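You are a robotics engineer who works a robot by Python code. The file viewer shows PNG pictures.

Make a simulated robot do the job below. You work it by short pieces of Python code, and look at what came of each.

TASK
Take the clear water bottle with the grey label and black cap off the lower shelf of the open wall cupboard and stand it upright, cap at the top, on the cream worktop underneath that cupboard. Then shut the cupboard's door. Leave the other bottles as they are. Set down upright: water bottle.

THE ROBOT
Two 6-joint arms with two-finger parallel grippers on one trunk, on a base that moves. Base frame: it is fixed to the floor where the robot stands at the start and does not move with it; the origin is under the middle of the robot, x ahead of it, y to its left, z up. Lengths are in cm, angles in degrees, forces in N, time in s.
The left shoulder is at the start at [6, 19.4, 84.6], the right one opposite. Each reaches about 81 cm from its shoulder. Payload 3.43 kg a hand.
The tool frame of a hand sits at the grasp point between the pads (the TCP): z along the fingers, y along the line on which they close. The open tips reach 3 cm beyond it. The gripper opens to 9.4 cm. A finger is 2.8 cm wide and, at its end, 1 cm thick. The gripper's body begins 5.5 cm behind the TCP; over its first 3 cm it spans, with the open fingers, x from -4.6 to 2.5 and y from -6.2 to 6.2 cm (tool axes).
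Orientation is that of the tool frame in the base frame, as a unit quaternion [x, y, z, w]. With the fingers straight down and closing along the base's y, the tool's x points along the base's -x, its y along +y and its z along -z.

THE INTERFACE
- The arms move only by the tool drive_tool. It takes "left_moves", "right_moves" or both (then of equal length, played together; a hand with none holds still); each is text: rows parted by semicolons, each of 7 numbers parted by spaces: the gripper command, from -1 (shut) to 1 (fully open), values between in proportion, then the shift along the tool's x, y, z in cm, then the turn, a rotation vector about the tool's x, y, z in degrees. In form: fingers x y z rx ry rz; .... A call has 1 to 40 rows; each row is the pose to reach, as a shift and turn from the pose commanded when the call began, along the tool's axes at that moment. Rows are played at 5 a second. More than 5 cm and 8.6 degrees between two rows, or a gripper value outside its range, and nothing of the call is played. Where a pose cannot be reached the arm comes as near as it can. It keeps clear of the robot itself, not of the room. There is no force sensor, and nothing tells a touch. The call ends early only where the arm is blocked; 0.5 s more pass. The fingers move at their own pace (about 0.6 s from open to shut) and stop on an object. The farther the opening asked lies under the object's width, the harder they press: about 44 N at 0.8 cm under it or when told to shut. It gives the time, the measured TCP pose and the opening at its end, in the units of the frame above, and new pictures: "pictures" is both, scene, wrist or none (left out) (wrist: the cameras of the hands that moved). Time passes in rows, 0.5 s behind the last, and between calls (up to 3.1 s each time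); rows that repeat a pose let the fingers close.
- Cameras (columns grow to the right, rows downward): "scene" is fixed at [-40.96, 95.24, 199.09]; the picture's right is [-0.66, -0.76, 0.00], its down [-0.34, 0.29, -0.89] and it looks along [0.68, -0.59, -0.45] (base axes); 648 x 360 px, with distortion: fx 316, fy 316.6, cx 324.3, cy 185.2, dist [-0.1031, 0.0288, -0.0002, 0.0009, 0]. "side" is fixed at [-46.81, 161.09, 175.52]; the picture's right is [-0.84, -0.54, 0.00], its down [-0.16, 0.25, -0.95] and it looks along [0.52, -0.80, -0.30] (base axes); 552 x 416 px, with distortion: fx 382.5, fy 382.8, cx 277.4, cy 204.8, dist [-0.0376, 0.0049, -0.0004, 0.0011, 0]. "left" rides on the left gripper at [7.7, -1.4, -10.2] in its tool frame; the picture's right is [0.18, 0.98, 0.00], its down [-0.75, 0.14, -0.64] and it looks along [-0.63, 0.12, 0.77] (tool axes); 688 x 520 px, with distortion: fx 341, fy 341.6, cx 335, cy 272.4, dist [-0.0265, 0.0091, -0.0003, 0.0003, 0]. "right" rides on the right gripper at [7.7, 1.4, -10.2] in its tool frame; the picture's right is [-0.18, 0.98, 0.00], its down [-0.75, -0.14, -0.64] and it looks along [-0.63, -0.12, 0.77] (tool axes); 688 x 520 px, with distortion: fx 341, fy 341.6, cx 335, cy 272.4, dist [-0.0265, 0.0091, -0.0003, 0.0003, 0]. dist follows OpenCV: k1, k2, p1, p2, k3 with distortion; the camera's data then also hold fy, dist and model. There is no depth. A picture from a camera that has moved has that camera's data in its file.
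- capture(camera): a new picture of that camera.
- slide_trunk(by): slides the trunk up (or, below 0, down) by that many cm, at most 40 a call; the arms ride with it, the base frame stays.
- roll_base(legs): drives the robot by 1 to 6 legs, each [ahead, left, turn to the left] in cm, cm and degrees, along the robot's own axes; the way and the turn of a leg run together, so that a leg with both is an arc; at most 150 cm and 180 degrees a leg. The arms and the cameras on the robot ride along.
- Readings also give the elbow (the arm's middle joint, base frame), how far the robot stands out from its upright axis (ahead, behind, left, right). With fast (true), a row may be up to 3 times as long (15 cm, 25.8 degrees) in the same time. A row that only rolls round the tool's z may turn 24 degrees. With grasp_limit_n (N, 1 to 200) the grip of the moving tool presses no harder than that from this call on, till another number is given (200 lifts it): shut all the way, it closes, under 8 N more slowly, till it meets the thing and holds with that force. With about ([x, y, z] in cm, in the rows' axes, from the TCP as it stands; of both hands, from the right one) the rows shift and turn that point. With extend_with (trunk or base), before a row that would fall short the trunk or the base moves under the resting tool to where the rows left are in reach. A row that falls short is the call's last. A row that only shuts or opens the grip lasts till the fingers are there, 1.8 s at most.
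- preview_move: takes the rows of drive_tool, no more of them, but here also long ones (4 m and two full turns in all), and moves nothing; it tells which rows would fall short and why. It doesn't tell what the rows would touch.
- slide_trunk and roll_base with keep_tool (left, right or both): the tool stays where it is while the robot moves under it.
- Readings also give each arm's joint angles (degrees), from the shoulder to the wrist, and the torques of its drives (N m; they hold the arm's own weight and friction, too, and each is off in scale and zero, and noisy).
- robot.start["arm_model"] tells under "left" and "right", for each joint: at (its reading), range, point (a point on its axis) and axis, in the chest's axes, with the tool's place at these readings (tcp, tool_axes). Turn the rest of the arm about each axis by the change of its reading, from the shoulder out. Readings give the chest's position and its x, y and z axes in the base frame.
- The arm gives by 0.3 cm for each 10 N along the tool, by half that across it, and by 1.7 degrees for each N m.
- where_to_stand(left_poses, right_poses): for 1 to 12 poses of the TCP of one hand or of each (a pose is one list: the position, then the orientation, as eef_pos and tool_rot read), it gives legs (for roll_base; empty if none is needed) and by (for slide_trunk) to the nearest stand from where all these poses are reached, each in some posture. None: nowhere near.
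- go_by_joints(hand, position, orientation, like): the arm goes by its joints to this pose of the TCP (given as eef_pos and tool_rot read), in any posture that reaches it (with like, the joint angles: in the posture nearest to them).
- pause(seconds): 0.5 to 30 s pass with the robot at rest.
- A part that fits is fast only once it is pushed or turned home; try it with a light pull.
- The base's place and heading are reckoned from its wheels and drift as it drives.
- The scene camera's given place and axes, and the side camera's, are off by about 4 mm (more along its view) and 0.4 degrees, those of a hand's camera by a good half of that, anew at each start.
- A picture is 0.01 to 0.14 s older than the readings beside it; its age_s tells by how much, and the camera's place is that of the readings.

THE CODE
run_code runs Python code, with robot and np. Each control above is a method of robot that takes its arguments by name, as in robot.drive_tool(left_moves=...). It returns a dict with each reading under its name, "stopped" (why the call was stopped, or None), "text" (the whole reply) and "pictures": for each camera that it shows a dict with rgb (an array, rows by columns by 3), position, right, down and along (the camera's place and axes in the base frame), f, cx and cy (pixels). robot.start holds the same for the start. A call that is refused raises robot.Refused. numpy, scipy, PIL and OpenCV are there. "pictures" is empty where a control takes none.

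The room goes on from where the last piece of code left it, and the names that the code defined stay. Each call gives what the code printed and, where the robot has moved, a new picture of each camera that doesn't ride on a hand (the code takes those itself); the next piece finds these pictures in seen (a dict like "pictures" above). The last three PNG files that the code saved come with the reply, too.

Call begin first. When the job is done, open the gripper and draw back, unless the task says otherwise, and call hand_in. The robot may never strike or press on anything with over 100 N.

Request:
begin()

```text
The code runs in /workdir/runs/start0.
time_s: 0.0
left_eef_pos: [27.54, 40.93, 100.01]
left_tool_rot: [0.0, 1.0, 0.001, 0.0]
left_opening: 9.39
left_joint angles: [20.1, -13.2, 0.0, 91.2, -18.8, 94.6, -22.9]
left_joint torques: [-1.24, -6.92, 0.16, -5.16, -0.05, 0.06, 0.0]
left_elbow: [2.34, 29.11, 115.15]
right_eef_pos: [35.32, 3.67, 100.08]
right_tool_rot: [0.0, 1.0, 0.001, -0.001]
right_opening: 9.4
right_joint angles: [-49.2, 24.8, 0.0, 75.6, -12.9, 94.9, 49.8]
right_joint torques: [-1.98, -11.49, -0.04, -6.61, -0.11, -0.03, -0.11]
right_elbow: [16.74, -17.28, 114.71]
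trunk travel left (down, up): [-27.5, 31.5]
robot x, y, heading: [0.0, -0.15, 0.0]
stands out: [40.3, 31.0, 47.1, 35.6]
chest position: [-0.03, -0.09, 84.7]
chest axes: [[1.0, 0.0, 0.0], [0.0, 1.0, 0.0], [0.0, 0.0, 1.0]]
at 0 s; pictures: scene, side
```

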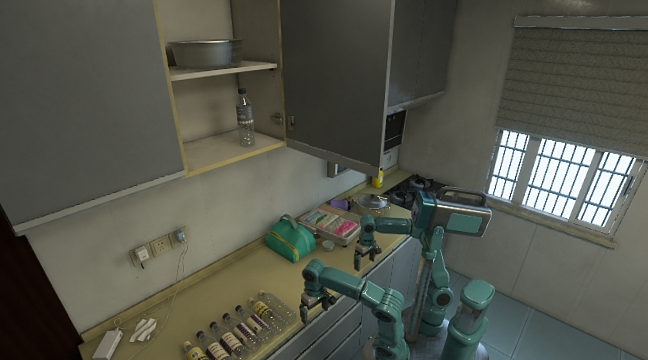

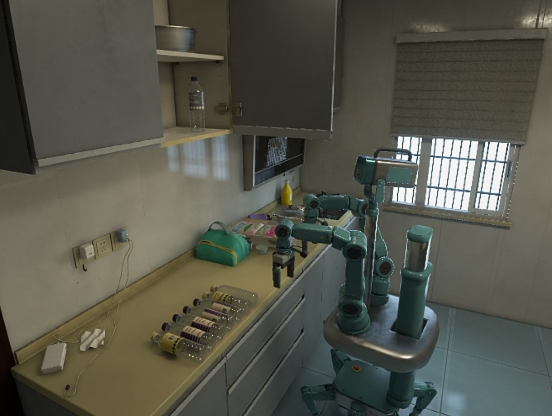

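```python
import json, cv2
from PIL import Image
print(robot.start.keys())
print(robot.start['text'])
print(json.dumps(robot.start['arm_model'],default=str))
P={}
for c in ['scene','side','left','right']:
    r=robot.capture(camera=c)
    p=r['pictures'][c]; P[c]=p
    print(c,{k:v for k,v in p.items() if k!='rgb'})
def save(p,name,scale=2,box=None):
    im=Image.fromarray(p['rgb'] if isinstance(p,dict) else p)
    if box: im=im.crop(box)
    im=im.resize((int(im.width*scale),int(im.height*scale)),Image.LANCZOS); im.save(name)
save(P['scene'],'a.png',2.5)
save(P['side'],'b.png',2.5)
Image.fromarray(np.hstack([P['left']['rgb'],P['right']['rgb']])).save('c.png')
```

```text
dict_keys(['stopped', 'text', 'time_s', 'left_eef_pos', 'left_tool_rot', 'left_opening', 'left_joint angles', 'left_joint torques', 'left_elbow', 'right_eef_pos', 'right_tool_rot', 'right_opening', 'right_joint angles', 'right_joint torques', 'right_elbow', 'trunk travel left (down, up)', 'robot x, y, heading', 'stands out', 'chest position', 'chest axes', 'pictures', 'arm_model'])
time_s: 0.0
left_eef_pos: [27.54, 40.93, 100.01]
left_tool_rot: [0.0, 1.0, 0.001, 0.0]
left_opening: 9.39
left_joint angles: [20.1, -13.2, 0.0, 91.2, -18.8, 94.6, -22.9]
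left_joint torques: [-1.24, -6.92, 0.16, -5.16, -0.05, 0.06, 0.0]
left_elbow: [2.34, 29.11, 115.15]
right_eef_pos: [35.32, 3.67, 100.08]
right_tool_rot: [0.0, 1.0, 0.001, -0.001]
right_opening: 9.4
right_joint angles: [-49.2, 24.8, 0.0, 75.6, -12.9, 94.9, 49.8]
right_joint torques: [-1.98, -11.49, -0.04, -6.61, -0.11, -0.03, -0.11]
right_elbow: [16.74, -17.28, 114.71]
trunk travel left (down, up): [-27.5, 31.5]
robot x, y, heading: [0.0, -0.15, 0.0]
stands out: [40.3, 31.0, 47.1, 35.6]
chest position: [-0.03, -0.09, 84.7]
chest axes: [[1.0, 0.0, 0.0], [0.0, 1.0, 0.0], [0.0, 0.0, 1.0]]
{"left": {"at": [20.13, -13.2, 0.0, 91.18, -18.84, 94.6, -22.87], "range": [[-129.0, 129.0], [-84.0, 118.0], [0.0, 0.0], [2.0, 147.0], [-164.0, 164.0], [-115.0, 115.0], [-172.0, 172.0]], "point": [[6.0, 14.08, -14.68], [6.0, 19.44, 0.0], [3.95, 21.92, 9.0], [2.37, 29.1, 30.35], [9.95, 33.53, 34.37], [27.53, 40.94, 35.9], [27.53, 40.94, 28.9]], "axis": [[0.0, 0.3429, 0.9394], [-0.3441, 0.882, -0.322], [0.0, 0.0, 0.0], [-0.3441, 0.882, -0.322], [-0.9184, -0.3875, -0.0801], [-0.3888, 0.9213, 0.0], [0.0, 0.0, 1.0]], "slides": [false, false, false, false, false, false, false], "tcp": [27.53, 40.94, 15.4], "tool_axes": [[-1.0, -0.0001, 0.0], [-0.0001, 1.0, 0.0], [0.0, 0.0, -1.0]]}, "right": {"at": [-49.24, 24.78, 0.0, 75.61, -12.95, 94.91, 49.83], "range": [[-129.0, 129.0], [-84.0, 118.0], [0.0, 0.0], [2.0, 147.0], [-164.0, 164.0], [-115.0, 115.0], [-172.0, 172.0]], "point": [[6.0, -14.08, -14.68], [6.0, -19.44, 0.0], [8.61, -19.56, 9.19], [16.79, -17.09, 30.09], [22.99, -10.97, 34.26], [35.27, 3.61, 35.91], [35.27, 3.61, 28.91]], "axis": [[0.0, 0.3429, -0.9394], [-0.7575, 0.6133, 0.2239], [0.0, 0.0, 0.0], [-0.7575, 0.6133, 0.2239], [0.6422, 0.7617, 0.0861], [-0.7646, 0.6446, 0.0006], [-0.0002, 0.0008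, -1.0]], "slides": [false, false, false, false, false, false, false], "tcp": [35.27, 3.62, 15.41], "tool_axes": [[-1.0, -0.0007, 0.0002], [-0.0007, 1.0, 0.0008], [-0.0002, 0.0008, -1.0]]}}
scene {'position': array([-40.96,  95.24, 199.09]), 'right': array([-0.6553, -0.7553,  0.    ]), 'down': array([-0.3384,  0.2936, -0.894 ]), 'along': array([ 0.6753, -0.5859, -0.4481]), 'f': 316.0, 'cx': 324.3, 'cy': 185.2, 'fy': 316.6, 'dist': array([-0.1031,  0.0288, -0.0002,  0.0009,  0.    ]), 'model': 'radial', 'age_s': 0.018}
side {'position': array([-46.81, 161.09, 175.52]), 'right': array([-0.8397, -0.5431,  0.    ]), 'down': array([-0.1635,  0.2527, -0.9536]), 'along': array([ 0.5179, -0.8007, -0.301 ]), 'f': 382.5, 'cx': 277.4, 'cy': 204.8, 'fy': 382.8, 'dist': array([-0.0376,  0.0049, -0.0004,  0.0011,  0.    ]), 'model': 'radial', 'age_s': 0.038}
left {'position': array([ 19.94,  39.44, 110.16]), 'right': array([-1.832e-01,  9.831e-01,  8.000e-04]), 'down': array([0.7542, 0.1401, 0.6416]), 'along': array([ 0.6306,  0.1182, -0.767 ]), 'f': 341.0, 'cx': 335.0, 'cy': 272.4, 'fy': 341.6, 'dist': array([-0.0265,  0.0091, -0.0003,  0.0003,  0.    ]), 'model': 'radial', 'age_s': 0.029}
right {'position': array([ 27.63,   5.04, 110.22]), 'right': array([1.828e-01, 9.831e-01, 4.000e-04]), 'down': array([ 0.7542, -0.1405,  0.6415]), 'along': array([ 0.6307, -0.1169, -0.7672]), 'f': 341.0, 'cx': 335.0, 'cy': 272.4, 'fy': 341.6, 'dist': array([-0.0265,  0.0091, -0.0003,  0.0003,  0.    ]), 'model': 'radial', 'age_s': 0.036}
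at 0 s; pictures: a.png, b.png, c.png
```

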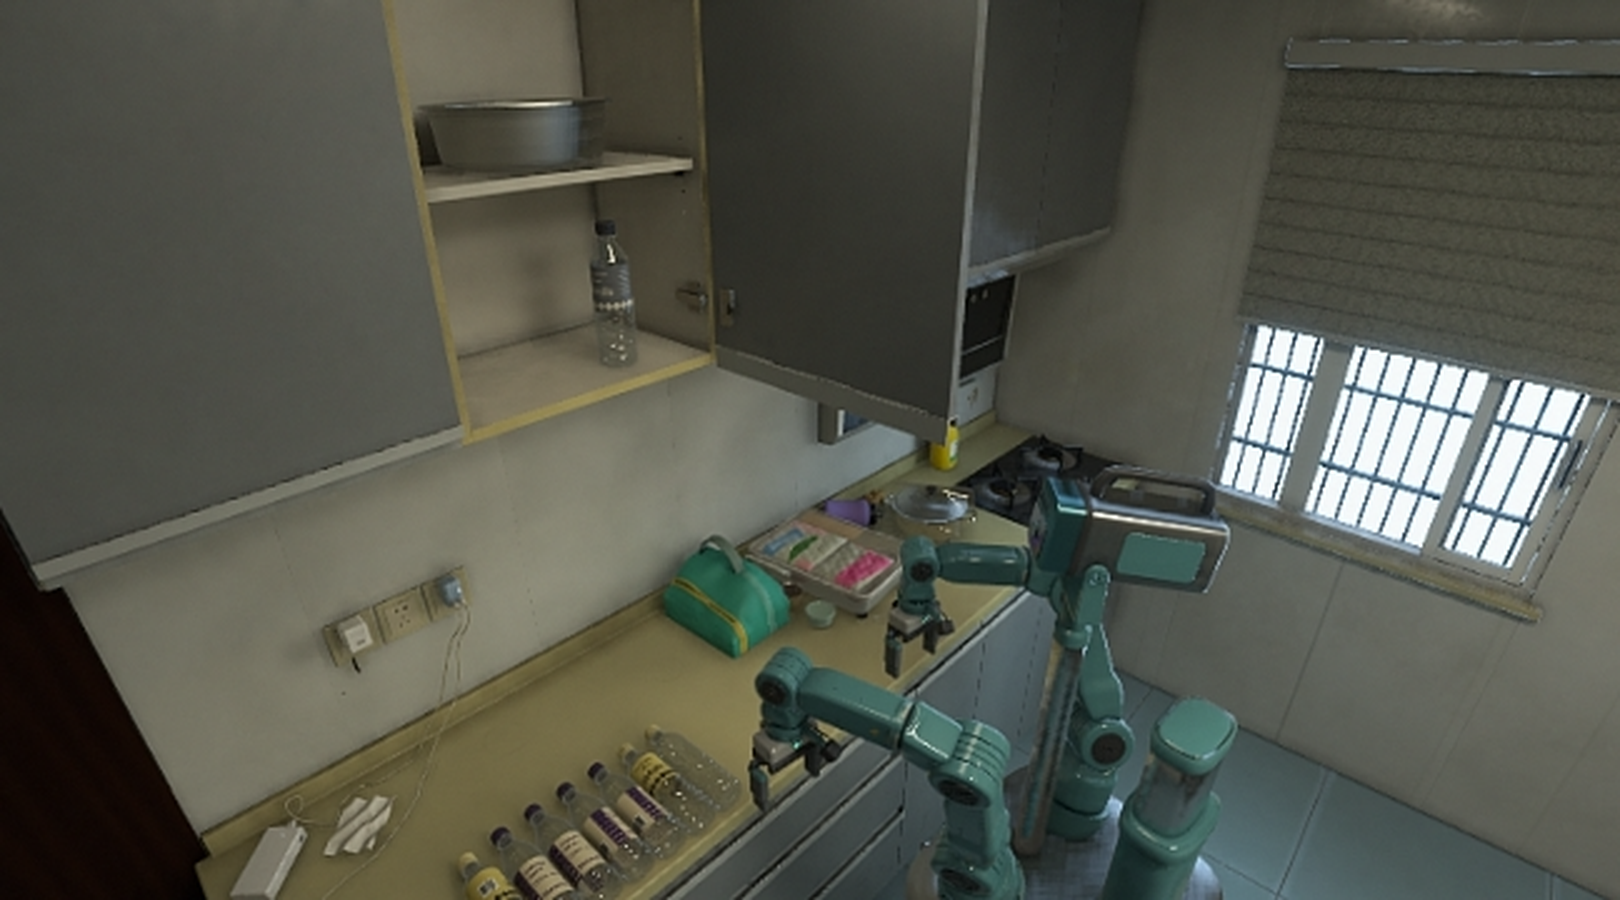

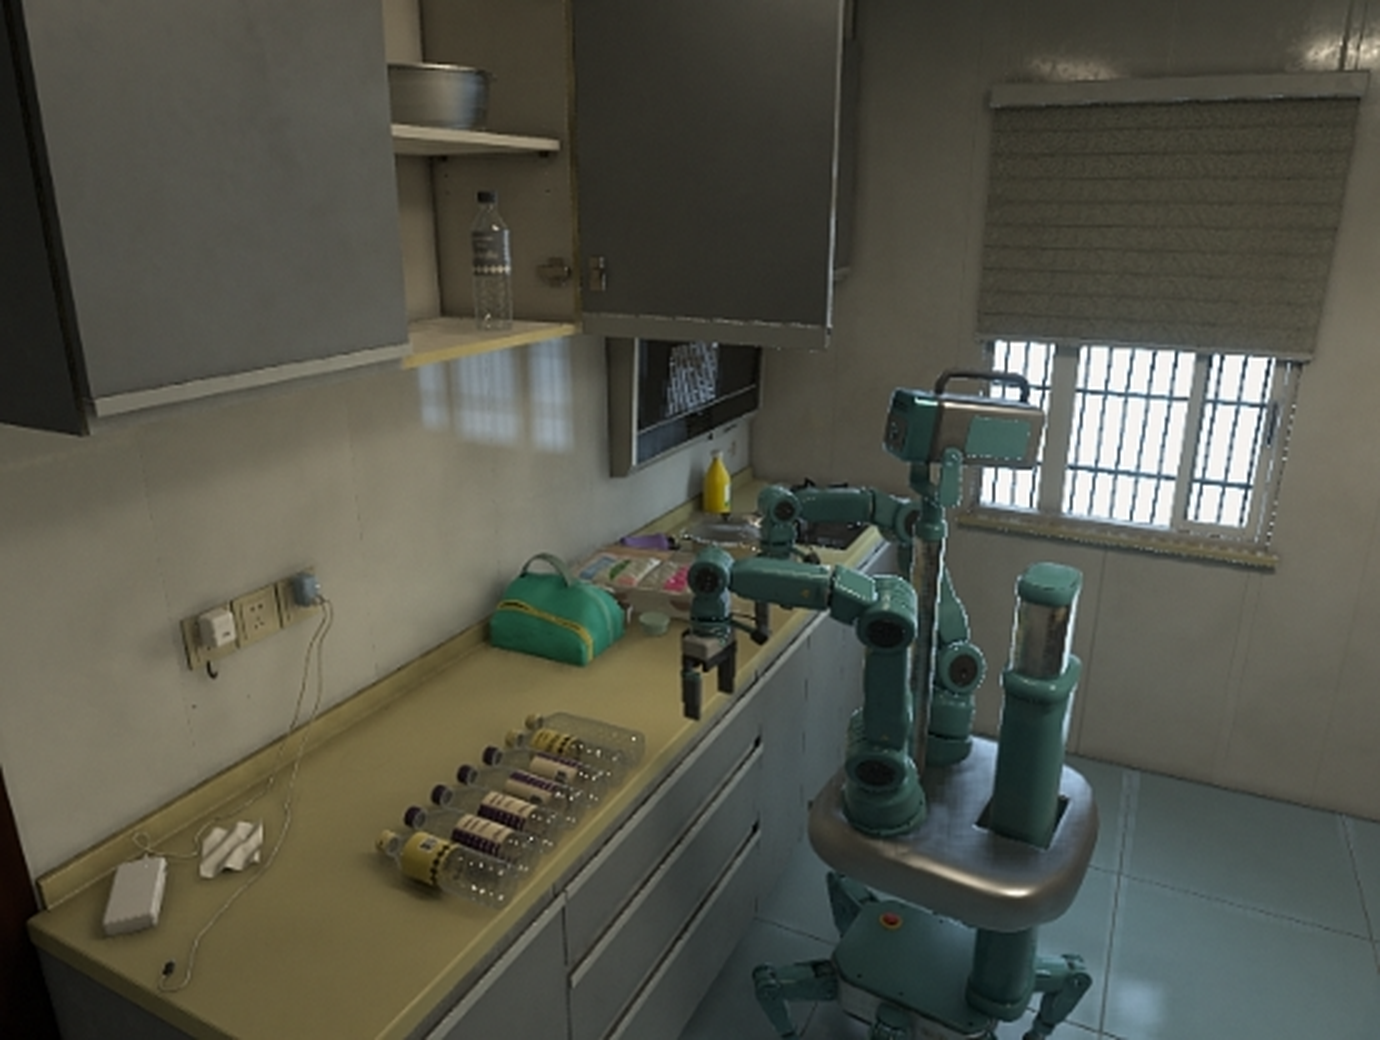

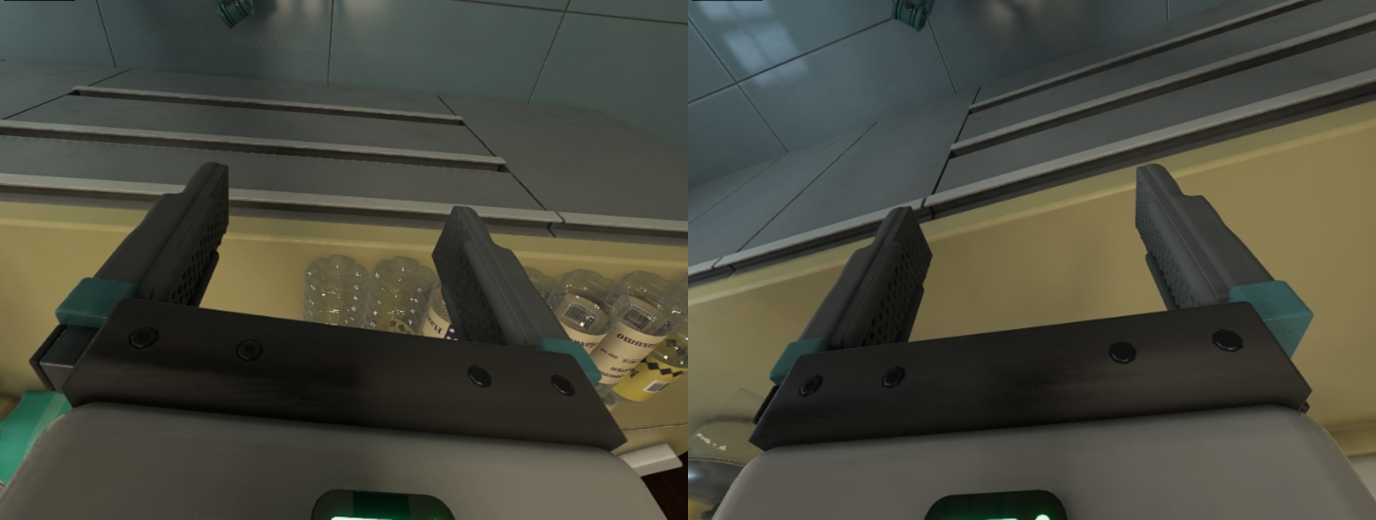

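```python
from scipy.spatial.transform import Rotation as Rot
from PIL import ImageDraw
def K(p): return np.array([[p['f'],0,p['cx']],[0,p['fy'],p['cy']],[0,0,1.]])
def Rm(p): return np.array([p['right'],p['down'],p['along']])
def ray(p,uv):
    n=cv2.undistortPointsIter(np.array([[uv]],float),K(p),np.array(p['dist'],float),None,None,(3,100,1e-9))[0,0]
    d=Rm(p).T@np.array([n[0],n[1],1.]); return np.array(p['position'],float),d/np.linalg.norm(d)
def proj(p,X):
    X=np.atleast_2d(np.array(X,float)); c=(X-p['position'])@Rm(p).T
    return cv2.projectPoints(c,np.zeros(3),np.zeros(3),K(p),np.array(p['dist'],float))[0][:,0]
def tri(*obs):
    A=np.zeros((3,3));b=np.zeros(3);rs=[ray(p,uv) for p,uv in obs]
    for o,d in rs:
        M=np.eye(3)-np.outer(d,d);A+=M;b+=M@o
    X=np.linalg.solve(A,b)
    return X.round(2),[round(float(np.linalg.norm(np.cross(X-o,d))),2) for o,d in rs]
def onplane(p,uv,ax,val):
    o,d=ray(p,uv); return (o+d*(val-o[ax])/d[ax]).round(2)
def zoom(p,box,name,s=6,step=10,marks=None):
    im=Image.fromarray(p['rgb']).crop(box); im=im.resize((im.width*s,im.height*s),Image.BICUBIC)
    d=ImageDraw.Draw(im)
    for x in range((box[0]//step+1)*step,box[2],step):
        X=(x-box[0]+.5)*s; d.line([(X,0),(X,8)],fill='yellow'); d.text((X+2,8),str(x),fill='yellow')
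        for y in range((box[1]//step+1)*step,box[3],step):
            Y=(y-box[1]+.5)*s; d.point([(X,Y),(X+1,Y),(X,Y+1),(X+1,Y+1)],fill='yellow')
    for y in range((box[1]//step+1)*step,box[3],step):
        Y=(y-box[1]+.5)*s; d.line([(0,Y),(8,Y)],fill='yellow'); d.text((10,Y-5),str(y),fill='yellow')
    if marks is not None:
        for u,v in proj(p,marks):
            X=(u-box[0]+.5)*s;Y=(v-box[1]+.5)*s; d.ellipse([X-3,Y-3,X+3,Y+3],outline='red')
    im.save(name)
zoom(P['scene'],(160,40,410,190),'a.png')
zoom(P['side'],(140,30,350,160),'b.png',7)
```

```text
at 0 s; pictures: a.png, b.png
```

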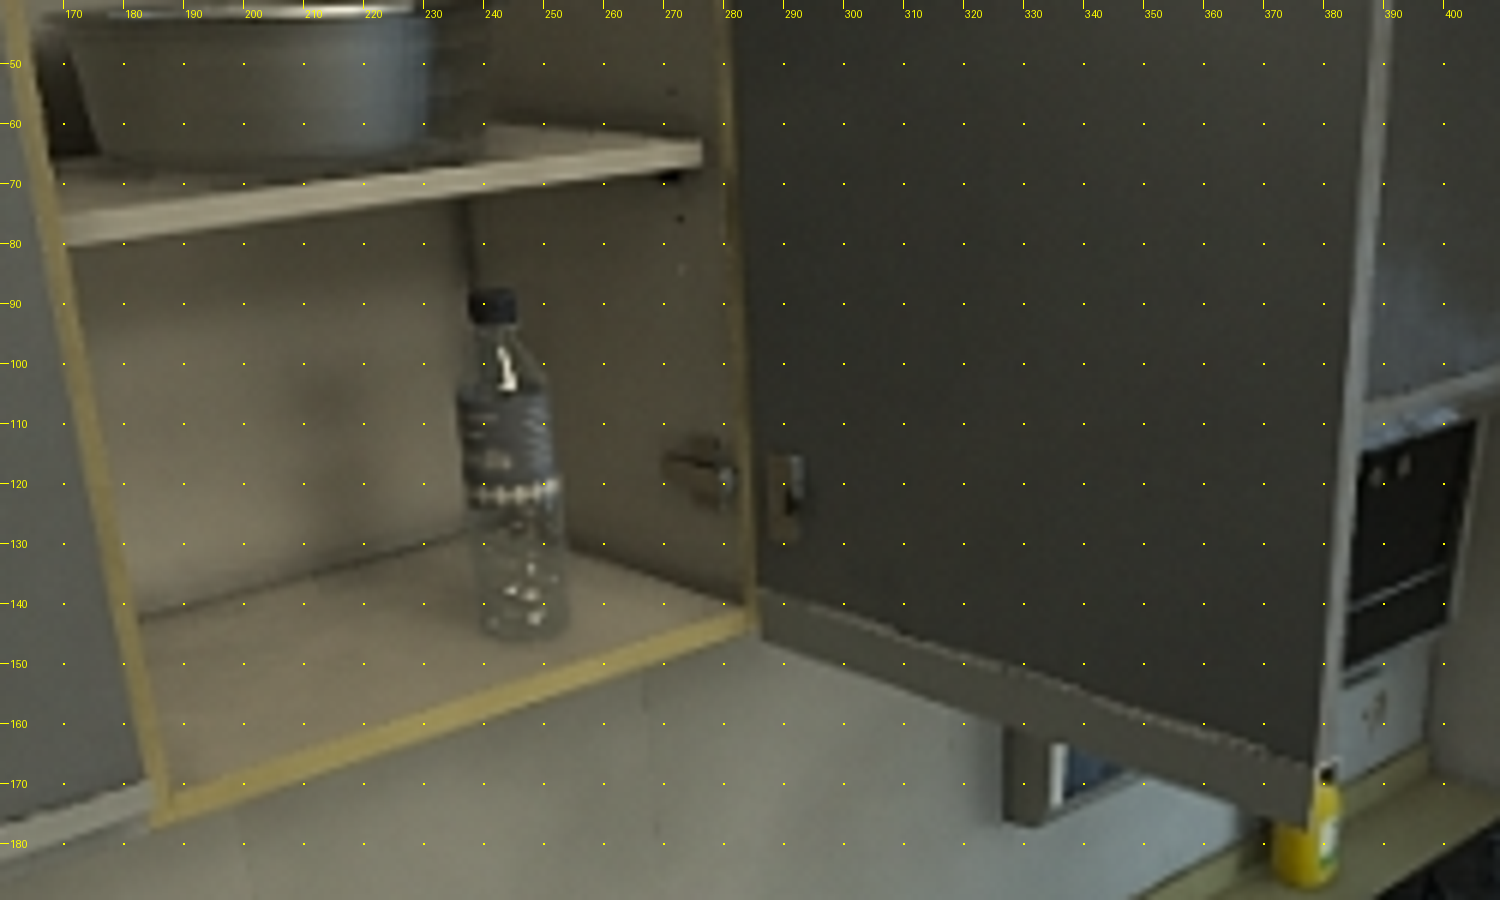

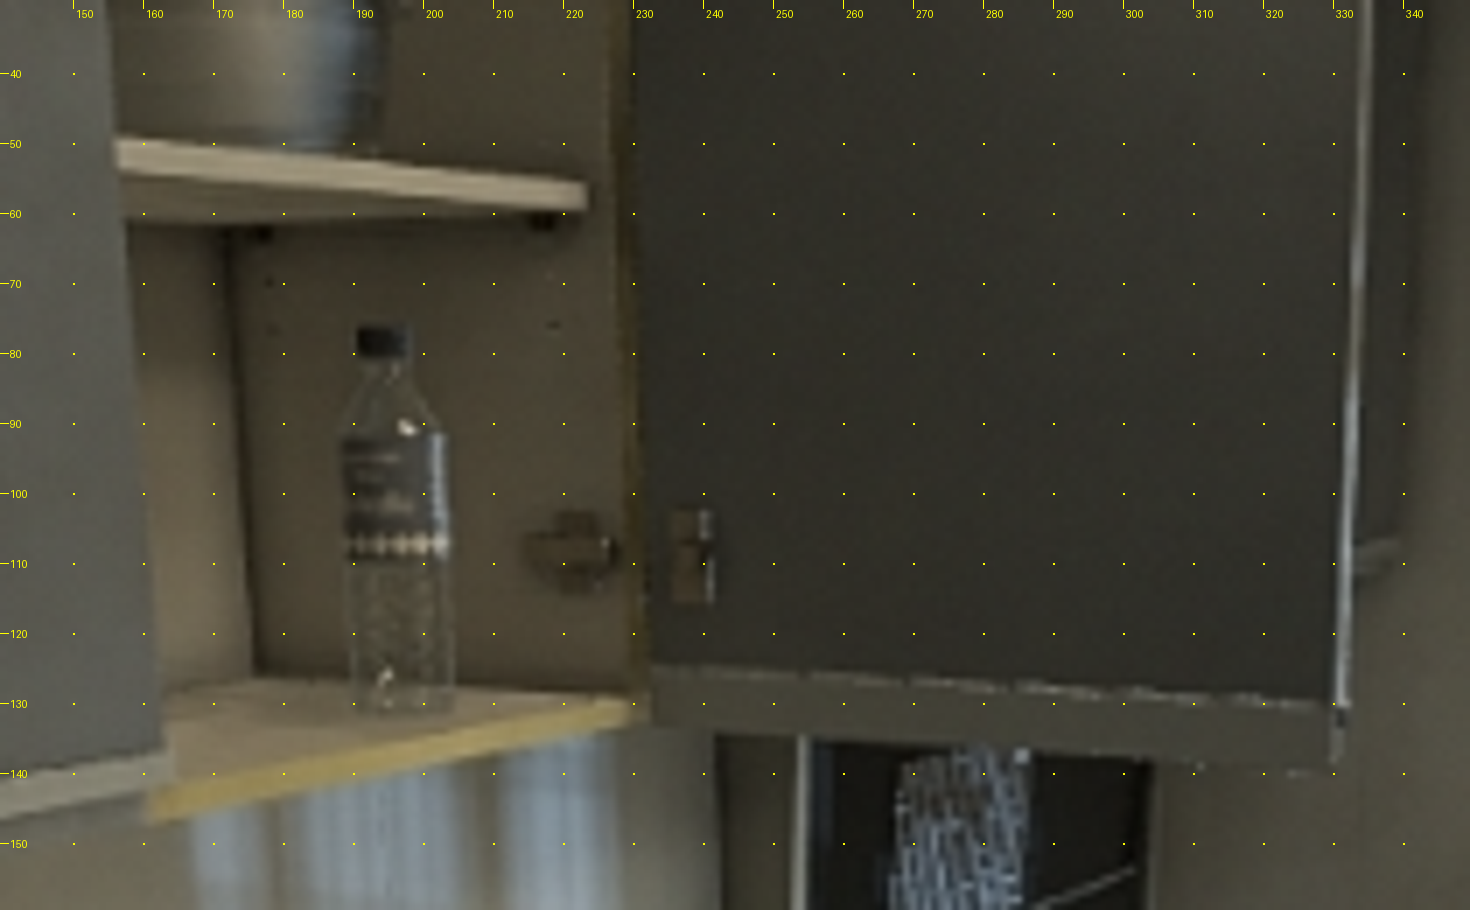

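```python
S,D=P['scene'],P['side']
pts={'cap':((241.3,90.3),(194,78.3)),'label band':((245,121.3),(196.2,107)),'bottom':((246.7,143.5),(197,130.3)),
'shelf R top':((283.5,140.5),(229,129.3)),'cup R bottom':((285.5,144),(231.5,132.5)),'cup L bottom':((185,177.5),(160.5,147)),
'upper shelf R bottom':((276.3,67),(223.2,59.5)),'door free bottom':((377.5,177.5),(330,140)),'door free strip top':((379,167),(330,130.5)),'door hinge bottom':((286,146),(232.5,133)),'hinge':((292,116),(240.3,103))}
for k,(a,b) in pts.items(): print(k,tri((S,a),(D,b)))
zoom(S,(160,180,420,360),'a.png',5)
zoom(D,(130,180,370,380),'b.png',5)
```

```text
cap (array([ 74.93,  37.79, 177.92]), [0.19, 0.19])
label band (array([ 74.1 ,  38.11, 165.93]), [0.43, 0.43])
bottom (array([ 74.7 ,  37.99, 156.14]), [0.22, 0.22])
shelf R top (array([ 68.7 ,  23.48, 155.62]), [0.13, 0.13])
cup R bottom (array([ 67.44,  23.34, 154.27]), [0.06, 0.06])
cup L bottom (array([ 63.57,  68.3 , 153.79]), [0.19, 0.19])
upper shelf R bottom (array([ 70.11,  24.09, 185.91]), [0.18, 0.18])
door free bottom (array([ 19.76,  18.9 , 153.93]), [0.02, 0.02])
door free strip top (array([ 20.1 ,  18.3 , 157.58]), [0.15, 0.15])
door hinge bottom (array([ 65.99,  24.21, 154.09]), [0.23, 0.23])
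hinge (array([ 61.9 ,  23.22, 167.54]), [0.11, 0.11])
at 0 s; pictures: a.png, b.png
```

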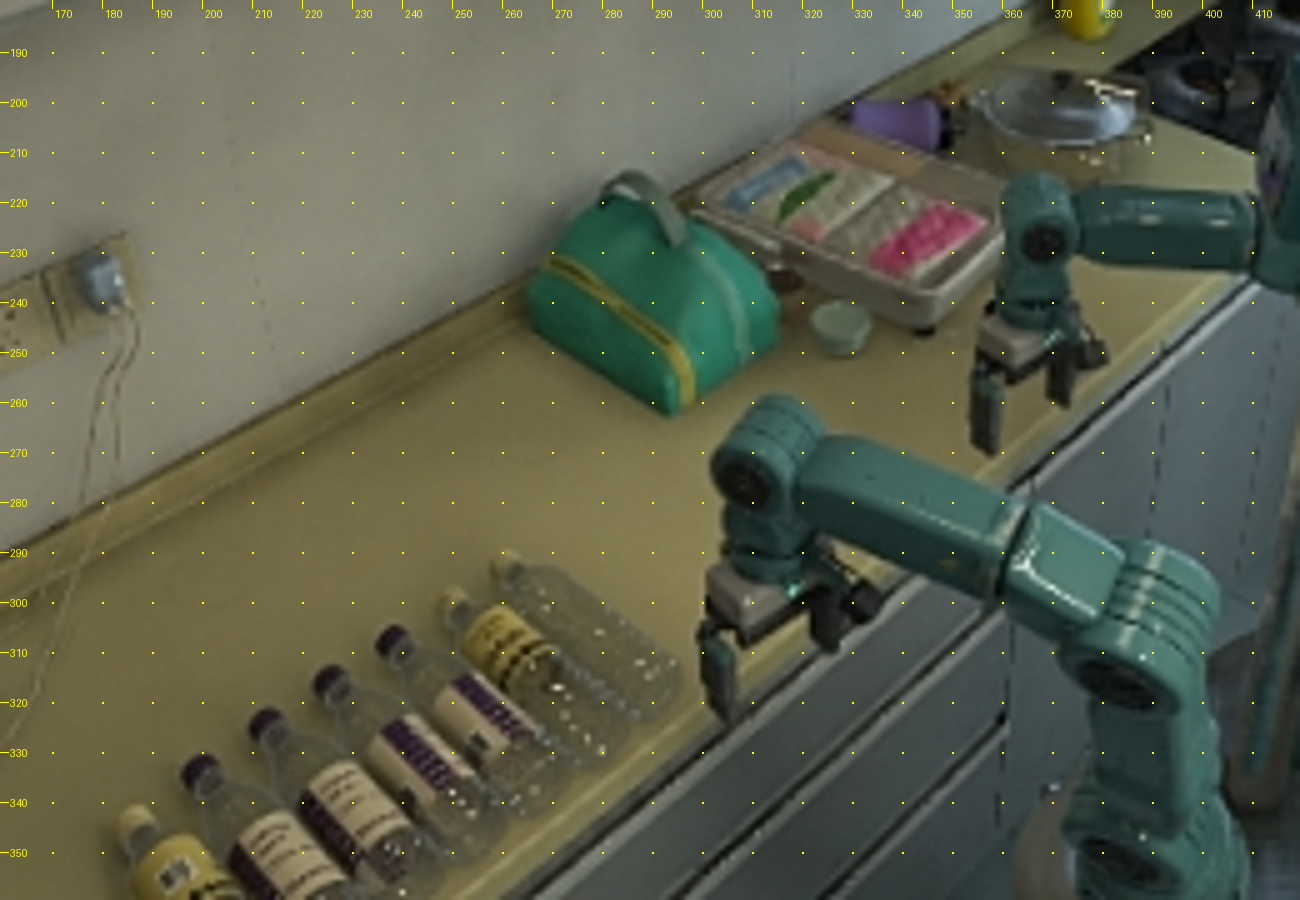

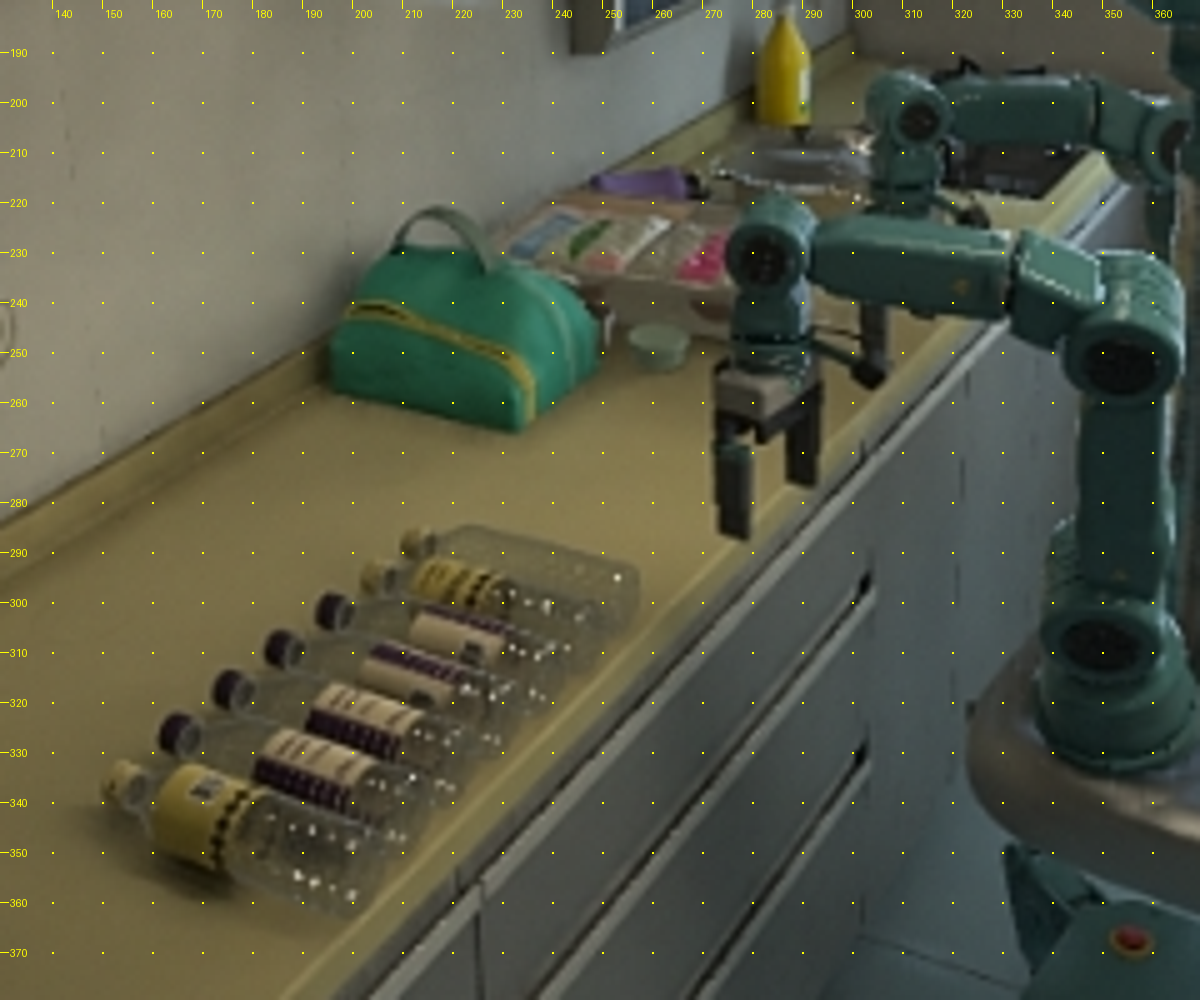

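```python
pts={'bag corner':((294,262.5),(233,266)),'cap1':((261,292.5),(213,288)),'cap2':((250.5,300),(205,295)),'cap3':((238,308),(196,301.5)),'cap4':((225.5,316),(186,309)),'cap7':((186.5,344),(154,336)),'bowl top':((327.5,243.5),(261,247.5)),'bowl bot':((328,249),(261.5,252.5)),
'L tip near':((304,323),(276,287)),'L tip far':((325,309.5),(290,276.5))}
for k,(a,b) in pts.items(): print(k,tri((S,a),(D,b)))
for z in (78,80):
    print(z,[onplane(S,u,2,z) for u in [(255,358),(300,321),(355,277),(200,281),(250,251),(265,245)]])
    print(z,[onplane(D,u,2,z) for u in [(190,378),(240,328),(290,278),(140,288),(190,256)]])
# head etc
print('head',tri((S,(465,189)),(D,(393,150))))
```

```text
bag corner (array([73.72, 18.29, 82.48]), [0.21, 0.21])
cap1 (array([63.29, 45.54, 85.49]), [0.2, 0.2])
cap2 (array([62.57, 51.76, 85.16]), [0.15, 0.15])
cap3 (array([61.08, 58.96, 86.08]), [0.11, 0.11])
cap4 (array([60.49, 65.49, 86.06]), [0.09, 0.09])
cap7 (array([58.  , 84.5 , 85.37]), [0.13, 0.13])
bowl top (array([71.8 , -4.97, 85.16]), [0.13, 0.13])
bowl bot (array([70.6 , -4.07, 82.48]), [0.38, 0.38])
L tip near (array([27.71, 46.45, 97.47]), [0.31, 0.31])
L tip far (array([27.47, 35.86, 97.49]), [0.34, 0.34])
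78 [array([39.41, 63.77, 78.  ]), array([42.54, 37.81, 78.  ]), array([46.38, -2.67, 78.  ]), array([98.33, 63.61, 78.  ]), array([103.76,  29.61,  78.  ]), array([102.96,  19.42,  78.  ])]
78 [array([37.5 , 87.06, 78.  ]), array([40.82, 54.58, 78.  ]), array([45.73,  5.79, 78.  ]), array([103.55,  56.16,  78.  ]), array([109.71,  15.09,  78.  ])]
80 [array([38.08, 64.29, 80.  ]), array([41.17, 38.75, 80.  ]), array([44.94, -1.06, 80.  ]), array([96.03, 64.13, 80.  ]), array([101.37,  30.69,  80.  ]), array([100.58,  20.67,  80.  ])]
80 [array([35.77, 88.58, 80.  ]), array([39.03, 56.77, 80.  ]), array([43.83,  8.97, 80.  ]), array([100.46,  58.31,  80.  ]), array([106.5 ,  18.09,  80.  ])]
head (array([  1.43,  -8.7 , 147.59]), [0.39, 0.39])
at 0 s; pictures: none, as the robot has not moved
```

```python
AM=robot.start['arm_model']
def fk(hand,q,full=False):
    m=AM[hand]; R=np.eye(3); t=np.zeros(3); pts=[]
    for i in range(7):
        a=np.array(m['axis'][i]); p=np.array(m['point'][i]); pts.append(R@p+t)
        if np.linalg.norm(a)<.5: continue
        Ri=Rot.from_rotvec(a/np.linalg.norm(a)*np.radians(q[i]-m['at'][i])).as_matrix()
        t=t+R@(p-Ri@p); R=R@Ri
    tcp=R@np.array(m['tcp'])+t; Rt=R@np.array(m['tool_axes']).T
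    return (tcp,Rt,np.array(pts)) if full else (tcp,Rt)
from scipy.optimize import least_squares
def ik(hand,pos,Rt,base=(0,0,0),zc=84.7,seeds=None,n=14):
    Rb=Rot.from_euler('z',base[2],degrees=True).as_matrix(); o=np.array([base[0],base[1],zc])
    p=Rb.T@(np.array(pos)-o); R=Rb.T@Rt
    rg=np.array(AM[hand]['range']); idx=[0,1,3,4,5,6]; lo,hi=rg[idx,0],rg[idx,1]
    def res(x):
        q=np.zeros(7);q[idx]=x;t,Rq=fk(hand,q)
        return np.r_[t-p,20*Rot.from_matrix(Rq@R.T).as_rotvec()]
    rng=np.random.default_rng(0); out=[]
    ss=[np.clip(np.array(s)[idx],lo+.1,hi-.1) for s in seeds] if seeds is not None else [rng.uniform(lo,hi) for _ in range(n)]
    for s in ss:
        r=least_squares(res,s,bounds=(lo,hi),max_nfev=40)
        if np.linalg.norm(r.fun)<.1:
            q=np.zeros(7);q[idx]=r.x
            if all(np.abs(q-u).max()>3 for u in out): out.append(q.round(1))
    return out
def toolR(yaw,pitch=0,camup=True,roll=0):
    # z along yaw, pitch up positive
    y,p=np.radians([yaw,pitch]); z=np.array([np.cos(p)*np.cos(y),np.cos(p)*np.sin(y),np.sin(p)])
    x=np.array([-np.sin(p)*np.cos(y),-np.sin(p)*np.sin(y),np.cos(p)])*(1 if camup else -1)
    return np.array([x,np.cross(z,x),z]).T@Rot.from_euler('z',roll,degrees=True).as_matrix()
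def quat(R): return [float(v) for v in Rot.from_matrix(R).as_quat()]
for h in ('left','right'):
    _,_,pp=fk(h,AM[h]['at'],True); print(np.linalg.norm(pp[3]-pp[1]),np.linalg.norm(pp[5]-pp[3]))
    print([ (e,round(np.linalg.norm(np.diff(fk(h,[0,0,0,e,0,0,0],True)[2][[1,5]],axis=0)),1)) for e in (2,10,20,30,40,60,90,147)])
    for cu in (True,False):
        R=toolR(5,0,cu)
        r=robot.where_to_stand(**{h+'_poses':[[74.6,38,166]+quat(R),[58,36.5,167]+quat(R)]}); print(h,cu,r['text'])
zoom(D,(290,260,480,416),'a.png',6)
zoom(D,(320,130,460,300),'b.png',6)
zoom(S,(390,170,510,290),'c.png',8)
```

```text
32.05643461147855 28.355135337359968
[(2, np.float64(60.1)), (10, np.float64(60.4)), (20, np.float64(60.3)), (30, np.float64(59.8)), (40, np.float64(58.8)), (60, np.float64(55.5)), (90, np.float64(47.4)), (147, np.float64(24.0))]
left True legs: None
by: None
left False legs: None
by: None
32.05237432702919 28.35265066973457
[(2, np.float64(60.1)), (10, np.float64(60.4)), (20, np.float64(60.3)), (30, np.float64(59.8)), (40, np.float64(58.8)), (60, np.float64(55.5)), (90, np.float64(47.4)), (147, np.float64(24.0))]
right True legs: None
by: None
right False legs: None
by: None
at 0 s; pictures: scene, side, a.png, b.png, c.png
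```

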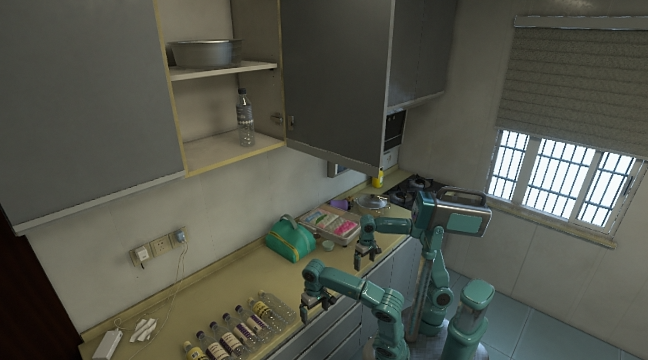

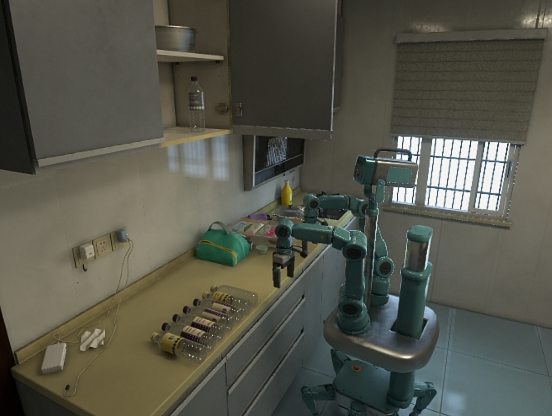

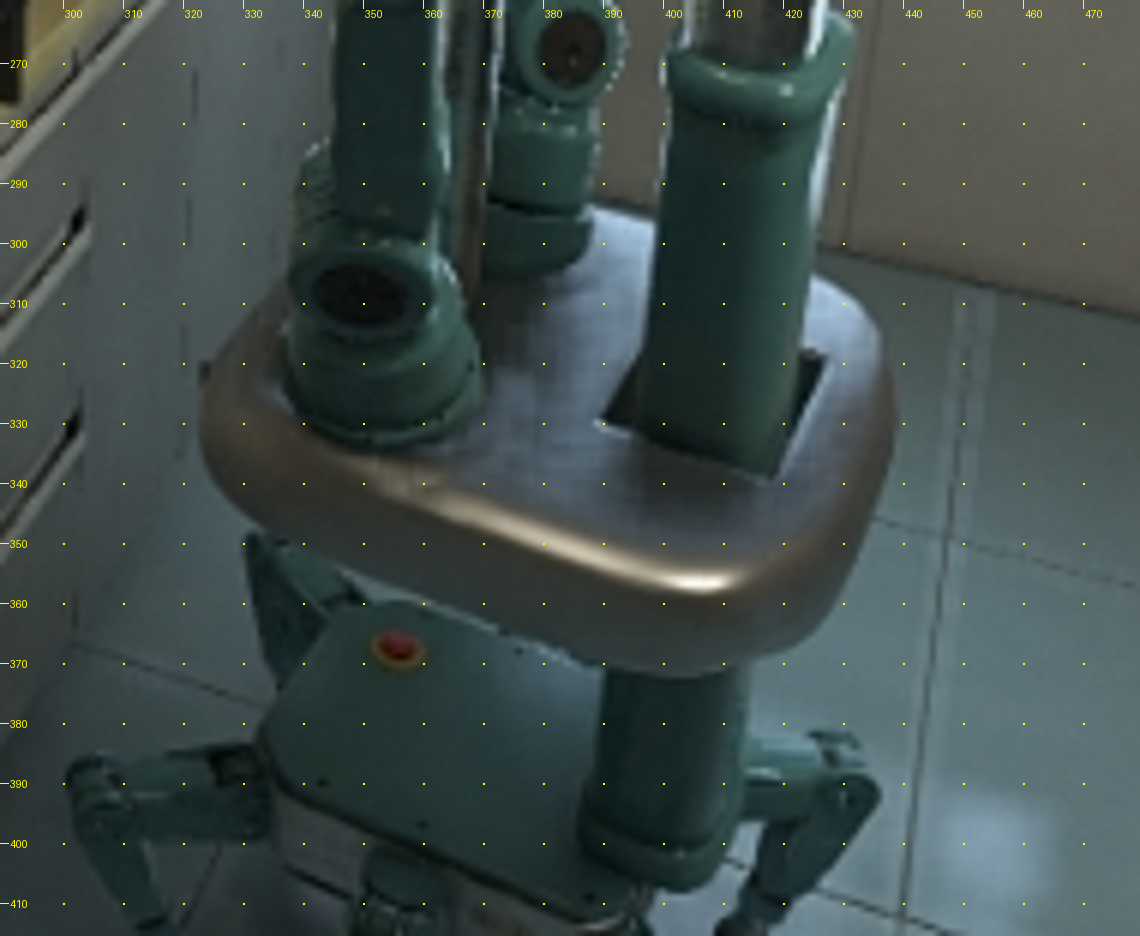

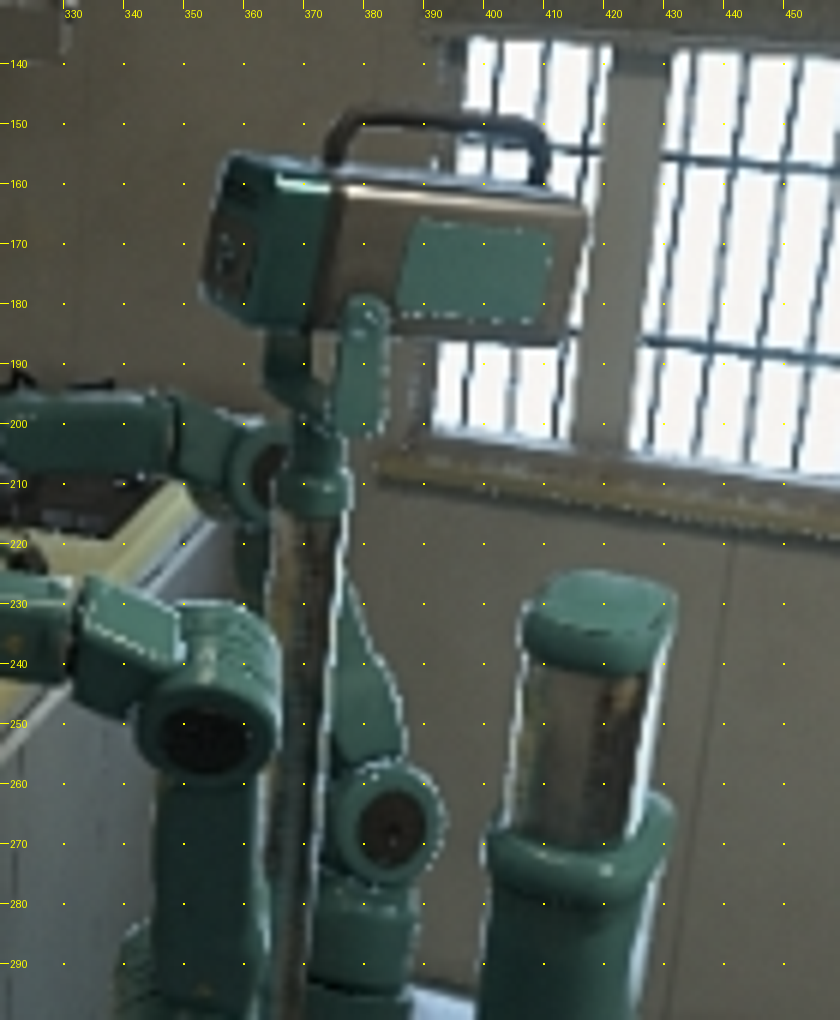

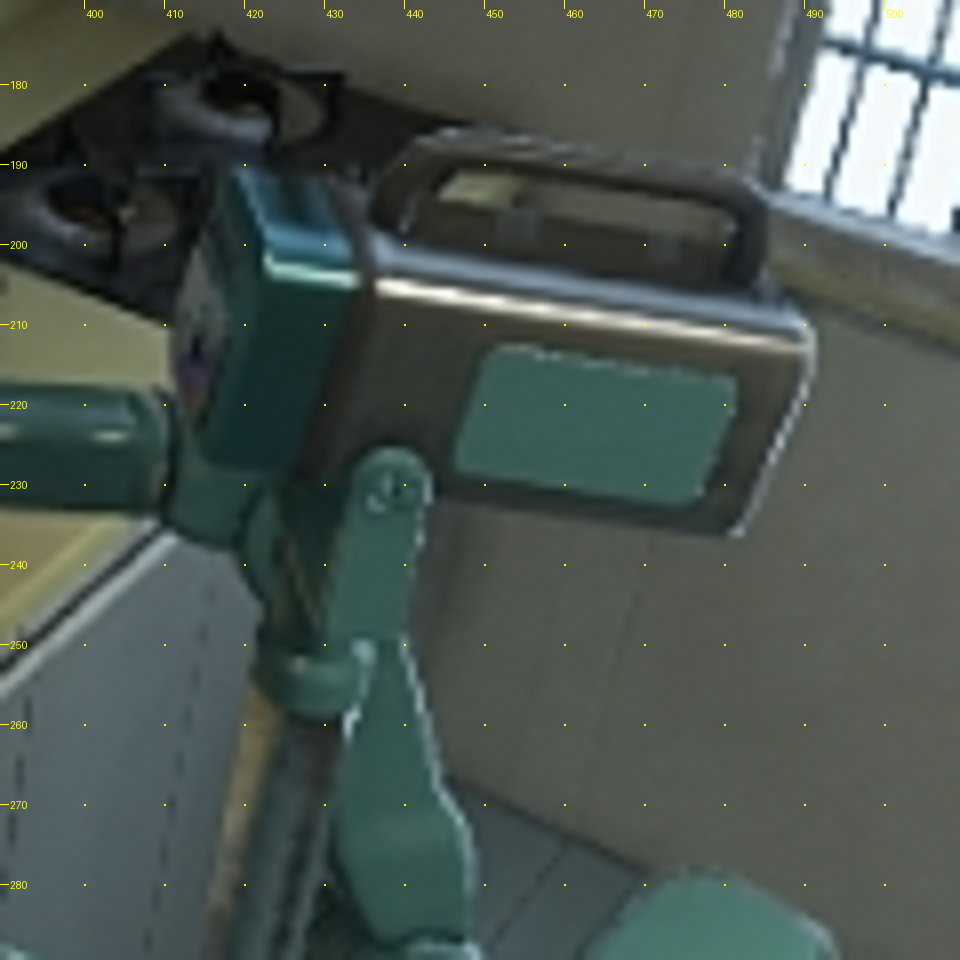

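```python
print('head front top',tri((S,(423,202)),(D,(366,159.5))),'rear top',tri((S,(490.5,212)),(D,(417,165))),'pivot',tri((S,(438.5,230.5)),(D,(380,183))))
print('feet',onplane(P['left'],(235,14),2,3),onplane(P['right'],(912-688,14),2,3),onplane(D,(315,413),2,8),onplane(D,(304,389),2,22))
print('platform',[onplane(D,u,2,66) for u in [(323,330),(340,345),(400,362),(438,330),(340,300),(395,294)]])
for z in (160,162,164,166):
  for pitch in (0,10,20):
    out=[]
    for h in ('left','right'):
      for cu in (True,False):
        R=toolR(5,pitch,cu)
        r=robot.where_to_stand(**{h+'_poses':[[74.6,38,z]+quat(R)]}); out.append((h,cu,r['legs'],r['by']))
    print(z,pitch,out)
```

```text
head front top (array([  8.04,   7.54, 145.31]), [0.12, 0.12]) rear top (array([ -9.04, -10.19, 141.86]), [0.17, 0.17]) pivot (array([  1.99,   4.62, 135.29]), [0.31, 0.31])
feet [29.04 15.47  3.  ] [ 26.95 -23.39   3.  ] [23.12 15.96  8.  ] [29.49 17.25 22.  ]
platform [array([18.03, 21.57, 66.  ]), array([ 6.83, 27.31, 66.  ]), array([-18.73,  24.06,  66.  ]), array([-27.59,  -7.31,  66.  ]), array([22.15, -6.92, 66.  ]), array([ -0.81, -28.8 ,  66.  ])]
160 0 [('left', True, [[0.0, 30.0, 0.0], [0.0, 0.0, -60.0]], 30.0), ('left', False, [[0.0, 30.0, 0.0], [0.0, 0.0, -60.0]], 30.0), ('right', True, [[0.0, 37.5, 0.0], [0.0, 0.0, 60.0]], 30.0), ('right', False, [[0.0, 37.5, 0.0], [0.0, 0.0, 60.0]], 30.0)]
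160 10 [('left', True, [[0.0, 22.5, 0.0], [0.0, 0.0, -60.0]], 30.0), ('left', False, [[0.0, 22.5, 0.0], [0.0, 0.0, -60.0]], 30.0), ('right', True, [[0.0, 37.5, 0.0], [0.0, 0.0, 60.0]], 30.0), ('right', False, [[0.0, 37.5, 0.0], [0.0, 0.0, 60.0]], 30.0)]
160 20 [('left', True, [[0.0, 30.0, 0.0], [0.0, 0.0, -60.0]], 30.0), ('left', False, [[0.0, 30.0, 0.0], [0.0, 0.0, -60.0]], 30.0), ('right', True, [[0.0, 37.5, 0.0], [0.0, 0.0, 60.0]], 30.0), ('right', False, [[0.0, 37.5, 0.0], [0.0, 0.0, 60.0]], 30.0)]
162 0 [('left', True, None, None), ('left', False, None, None), ('right', True, None, None), ('right', False, None, None)]
162 10 [('left', True, [[0.0, 22.5, 0.0], [0.0, 0.0, -60.0]], 30.0), ('left', False, [[0.0, 22.5, 0.0], [0.0, 0.0, -60.0]], 30.0), ('right', True, [[0.0, 37.5, 0.0], [0.0, 0.0, 60.0]], 30.0), ('right', False, [[0.0, 37.5, 0.0], [0.0, 0.0, 60.0]], 30.0)]
162 20 [('left', True, [[0.0, 30.0, 0.0], [0.0, 0.0, -60.0]], 30.0), ('left', False, [[0.0, 30.0, 0.0], [0.0, 0.0, -60.0]], 30.0), ('right', True, [[0.0, 37.5, 0.0], [0.0, 0.0, 60.0]], 30.0), ('right', False, [[0.0, 37.5, 0.0], [0.0, 0.0, 60.0]], 30.0)]
164 0 [('left', True, None, None), ('left', False, None, None), ('right', True, None, None), ('right', False, None, None)]
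164 10 [('left', True, None, None), ('left', False, None, None), ('right', True, None, None), ('right', False, None, None)]
164 20 [('left', True, [[0.0, 22.5, 0.0], [0.0, 0.0, -60.0]], 30.0), ('left', False, [[0.0, 22.5, 0.0], [0.0, 0.0, -60.0]], 30.0), ('right', True, [[0.0, 37.5, 0.0], [0.0, 0.0, 60.0]], 30.0), ('right', False, [[0.0, 37.5, 0.0], [0.0, 0.0, 60.0]], 30.0)]
166 0 [('left', True, None, None), ('left', False, None, None), ('right', True, None, None), ('right', False, None, None)]
166 10 [('left', True, None, None), ('left', False, None, None), ('right', True, None, None), ('right', False, None, None)]
166 20 [('left', True, [[0.0, 30.0, 0.0], [0.0, 0.0, -60.0]], 30.0), ('left', False, [[0.0, 30.0, 0.0], [0.0, 0.0, -60.0]], 30.0), ('right', True, [[0.0, 37.5, 0.0], [0.0, 0.0, 60.0]], 30.0), ('right', False, [[0.0, 37.5, 0.0], [0.0, 0.0, 60.0]], 30.0)]
at 0 s; pictures: scene, side
```

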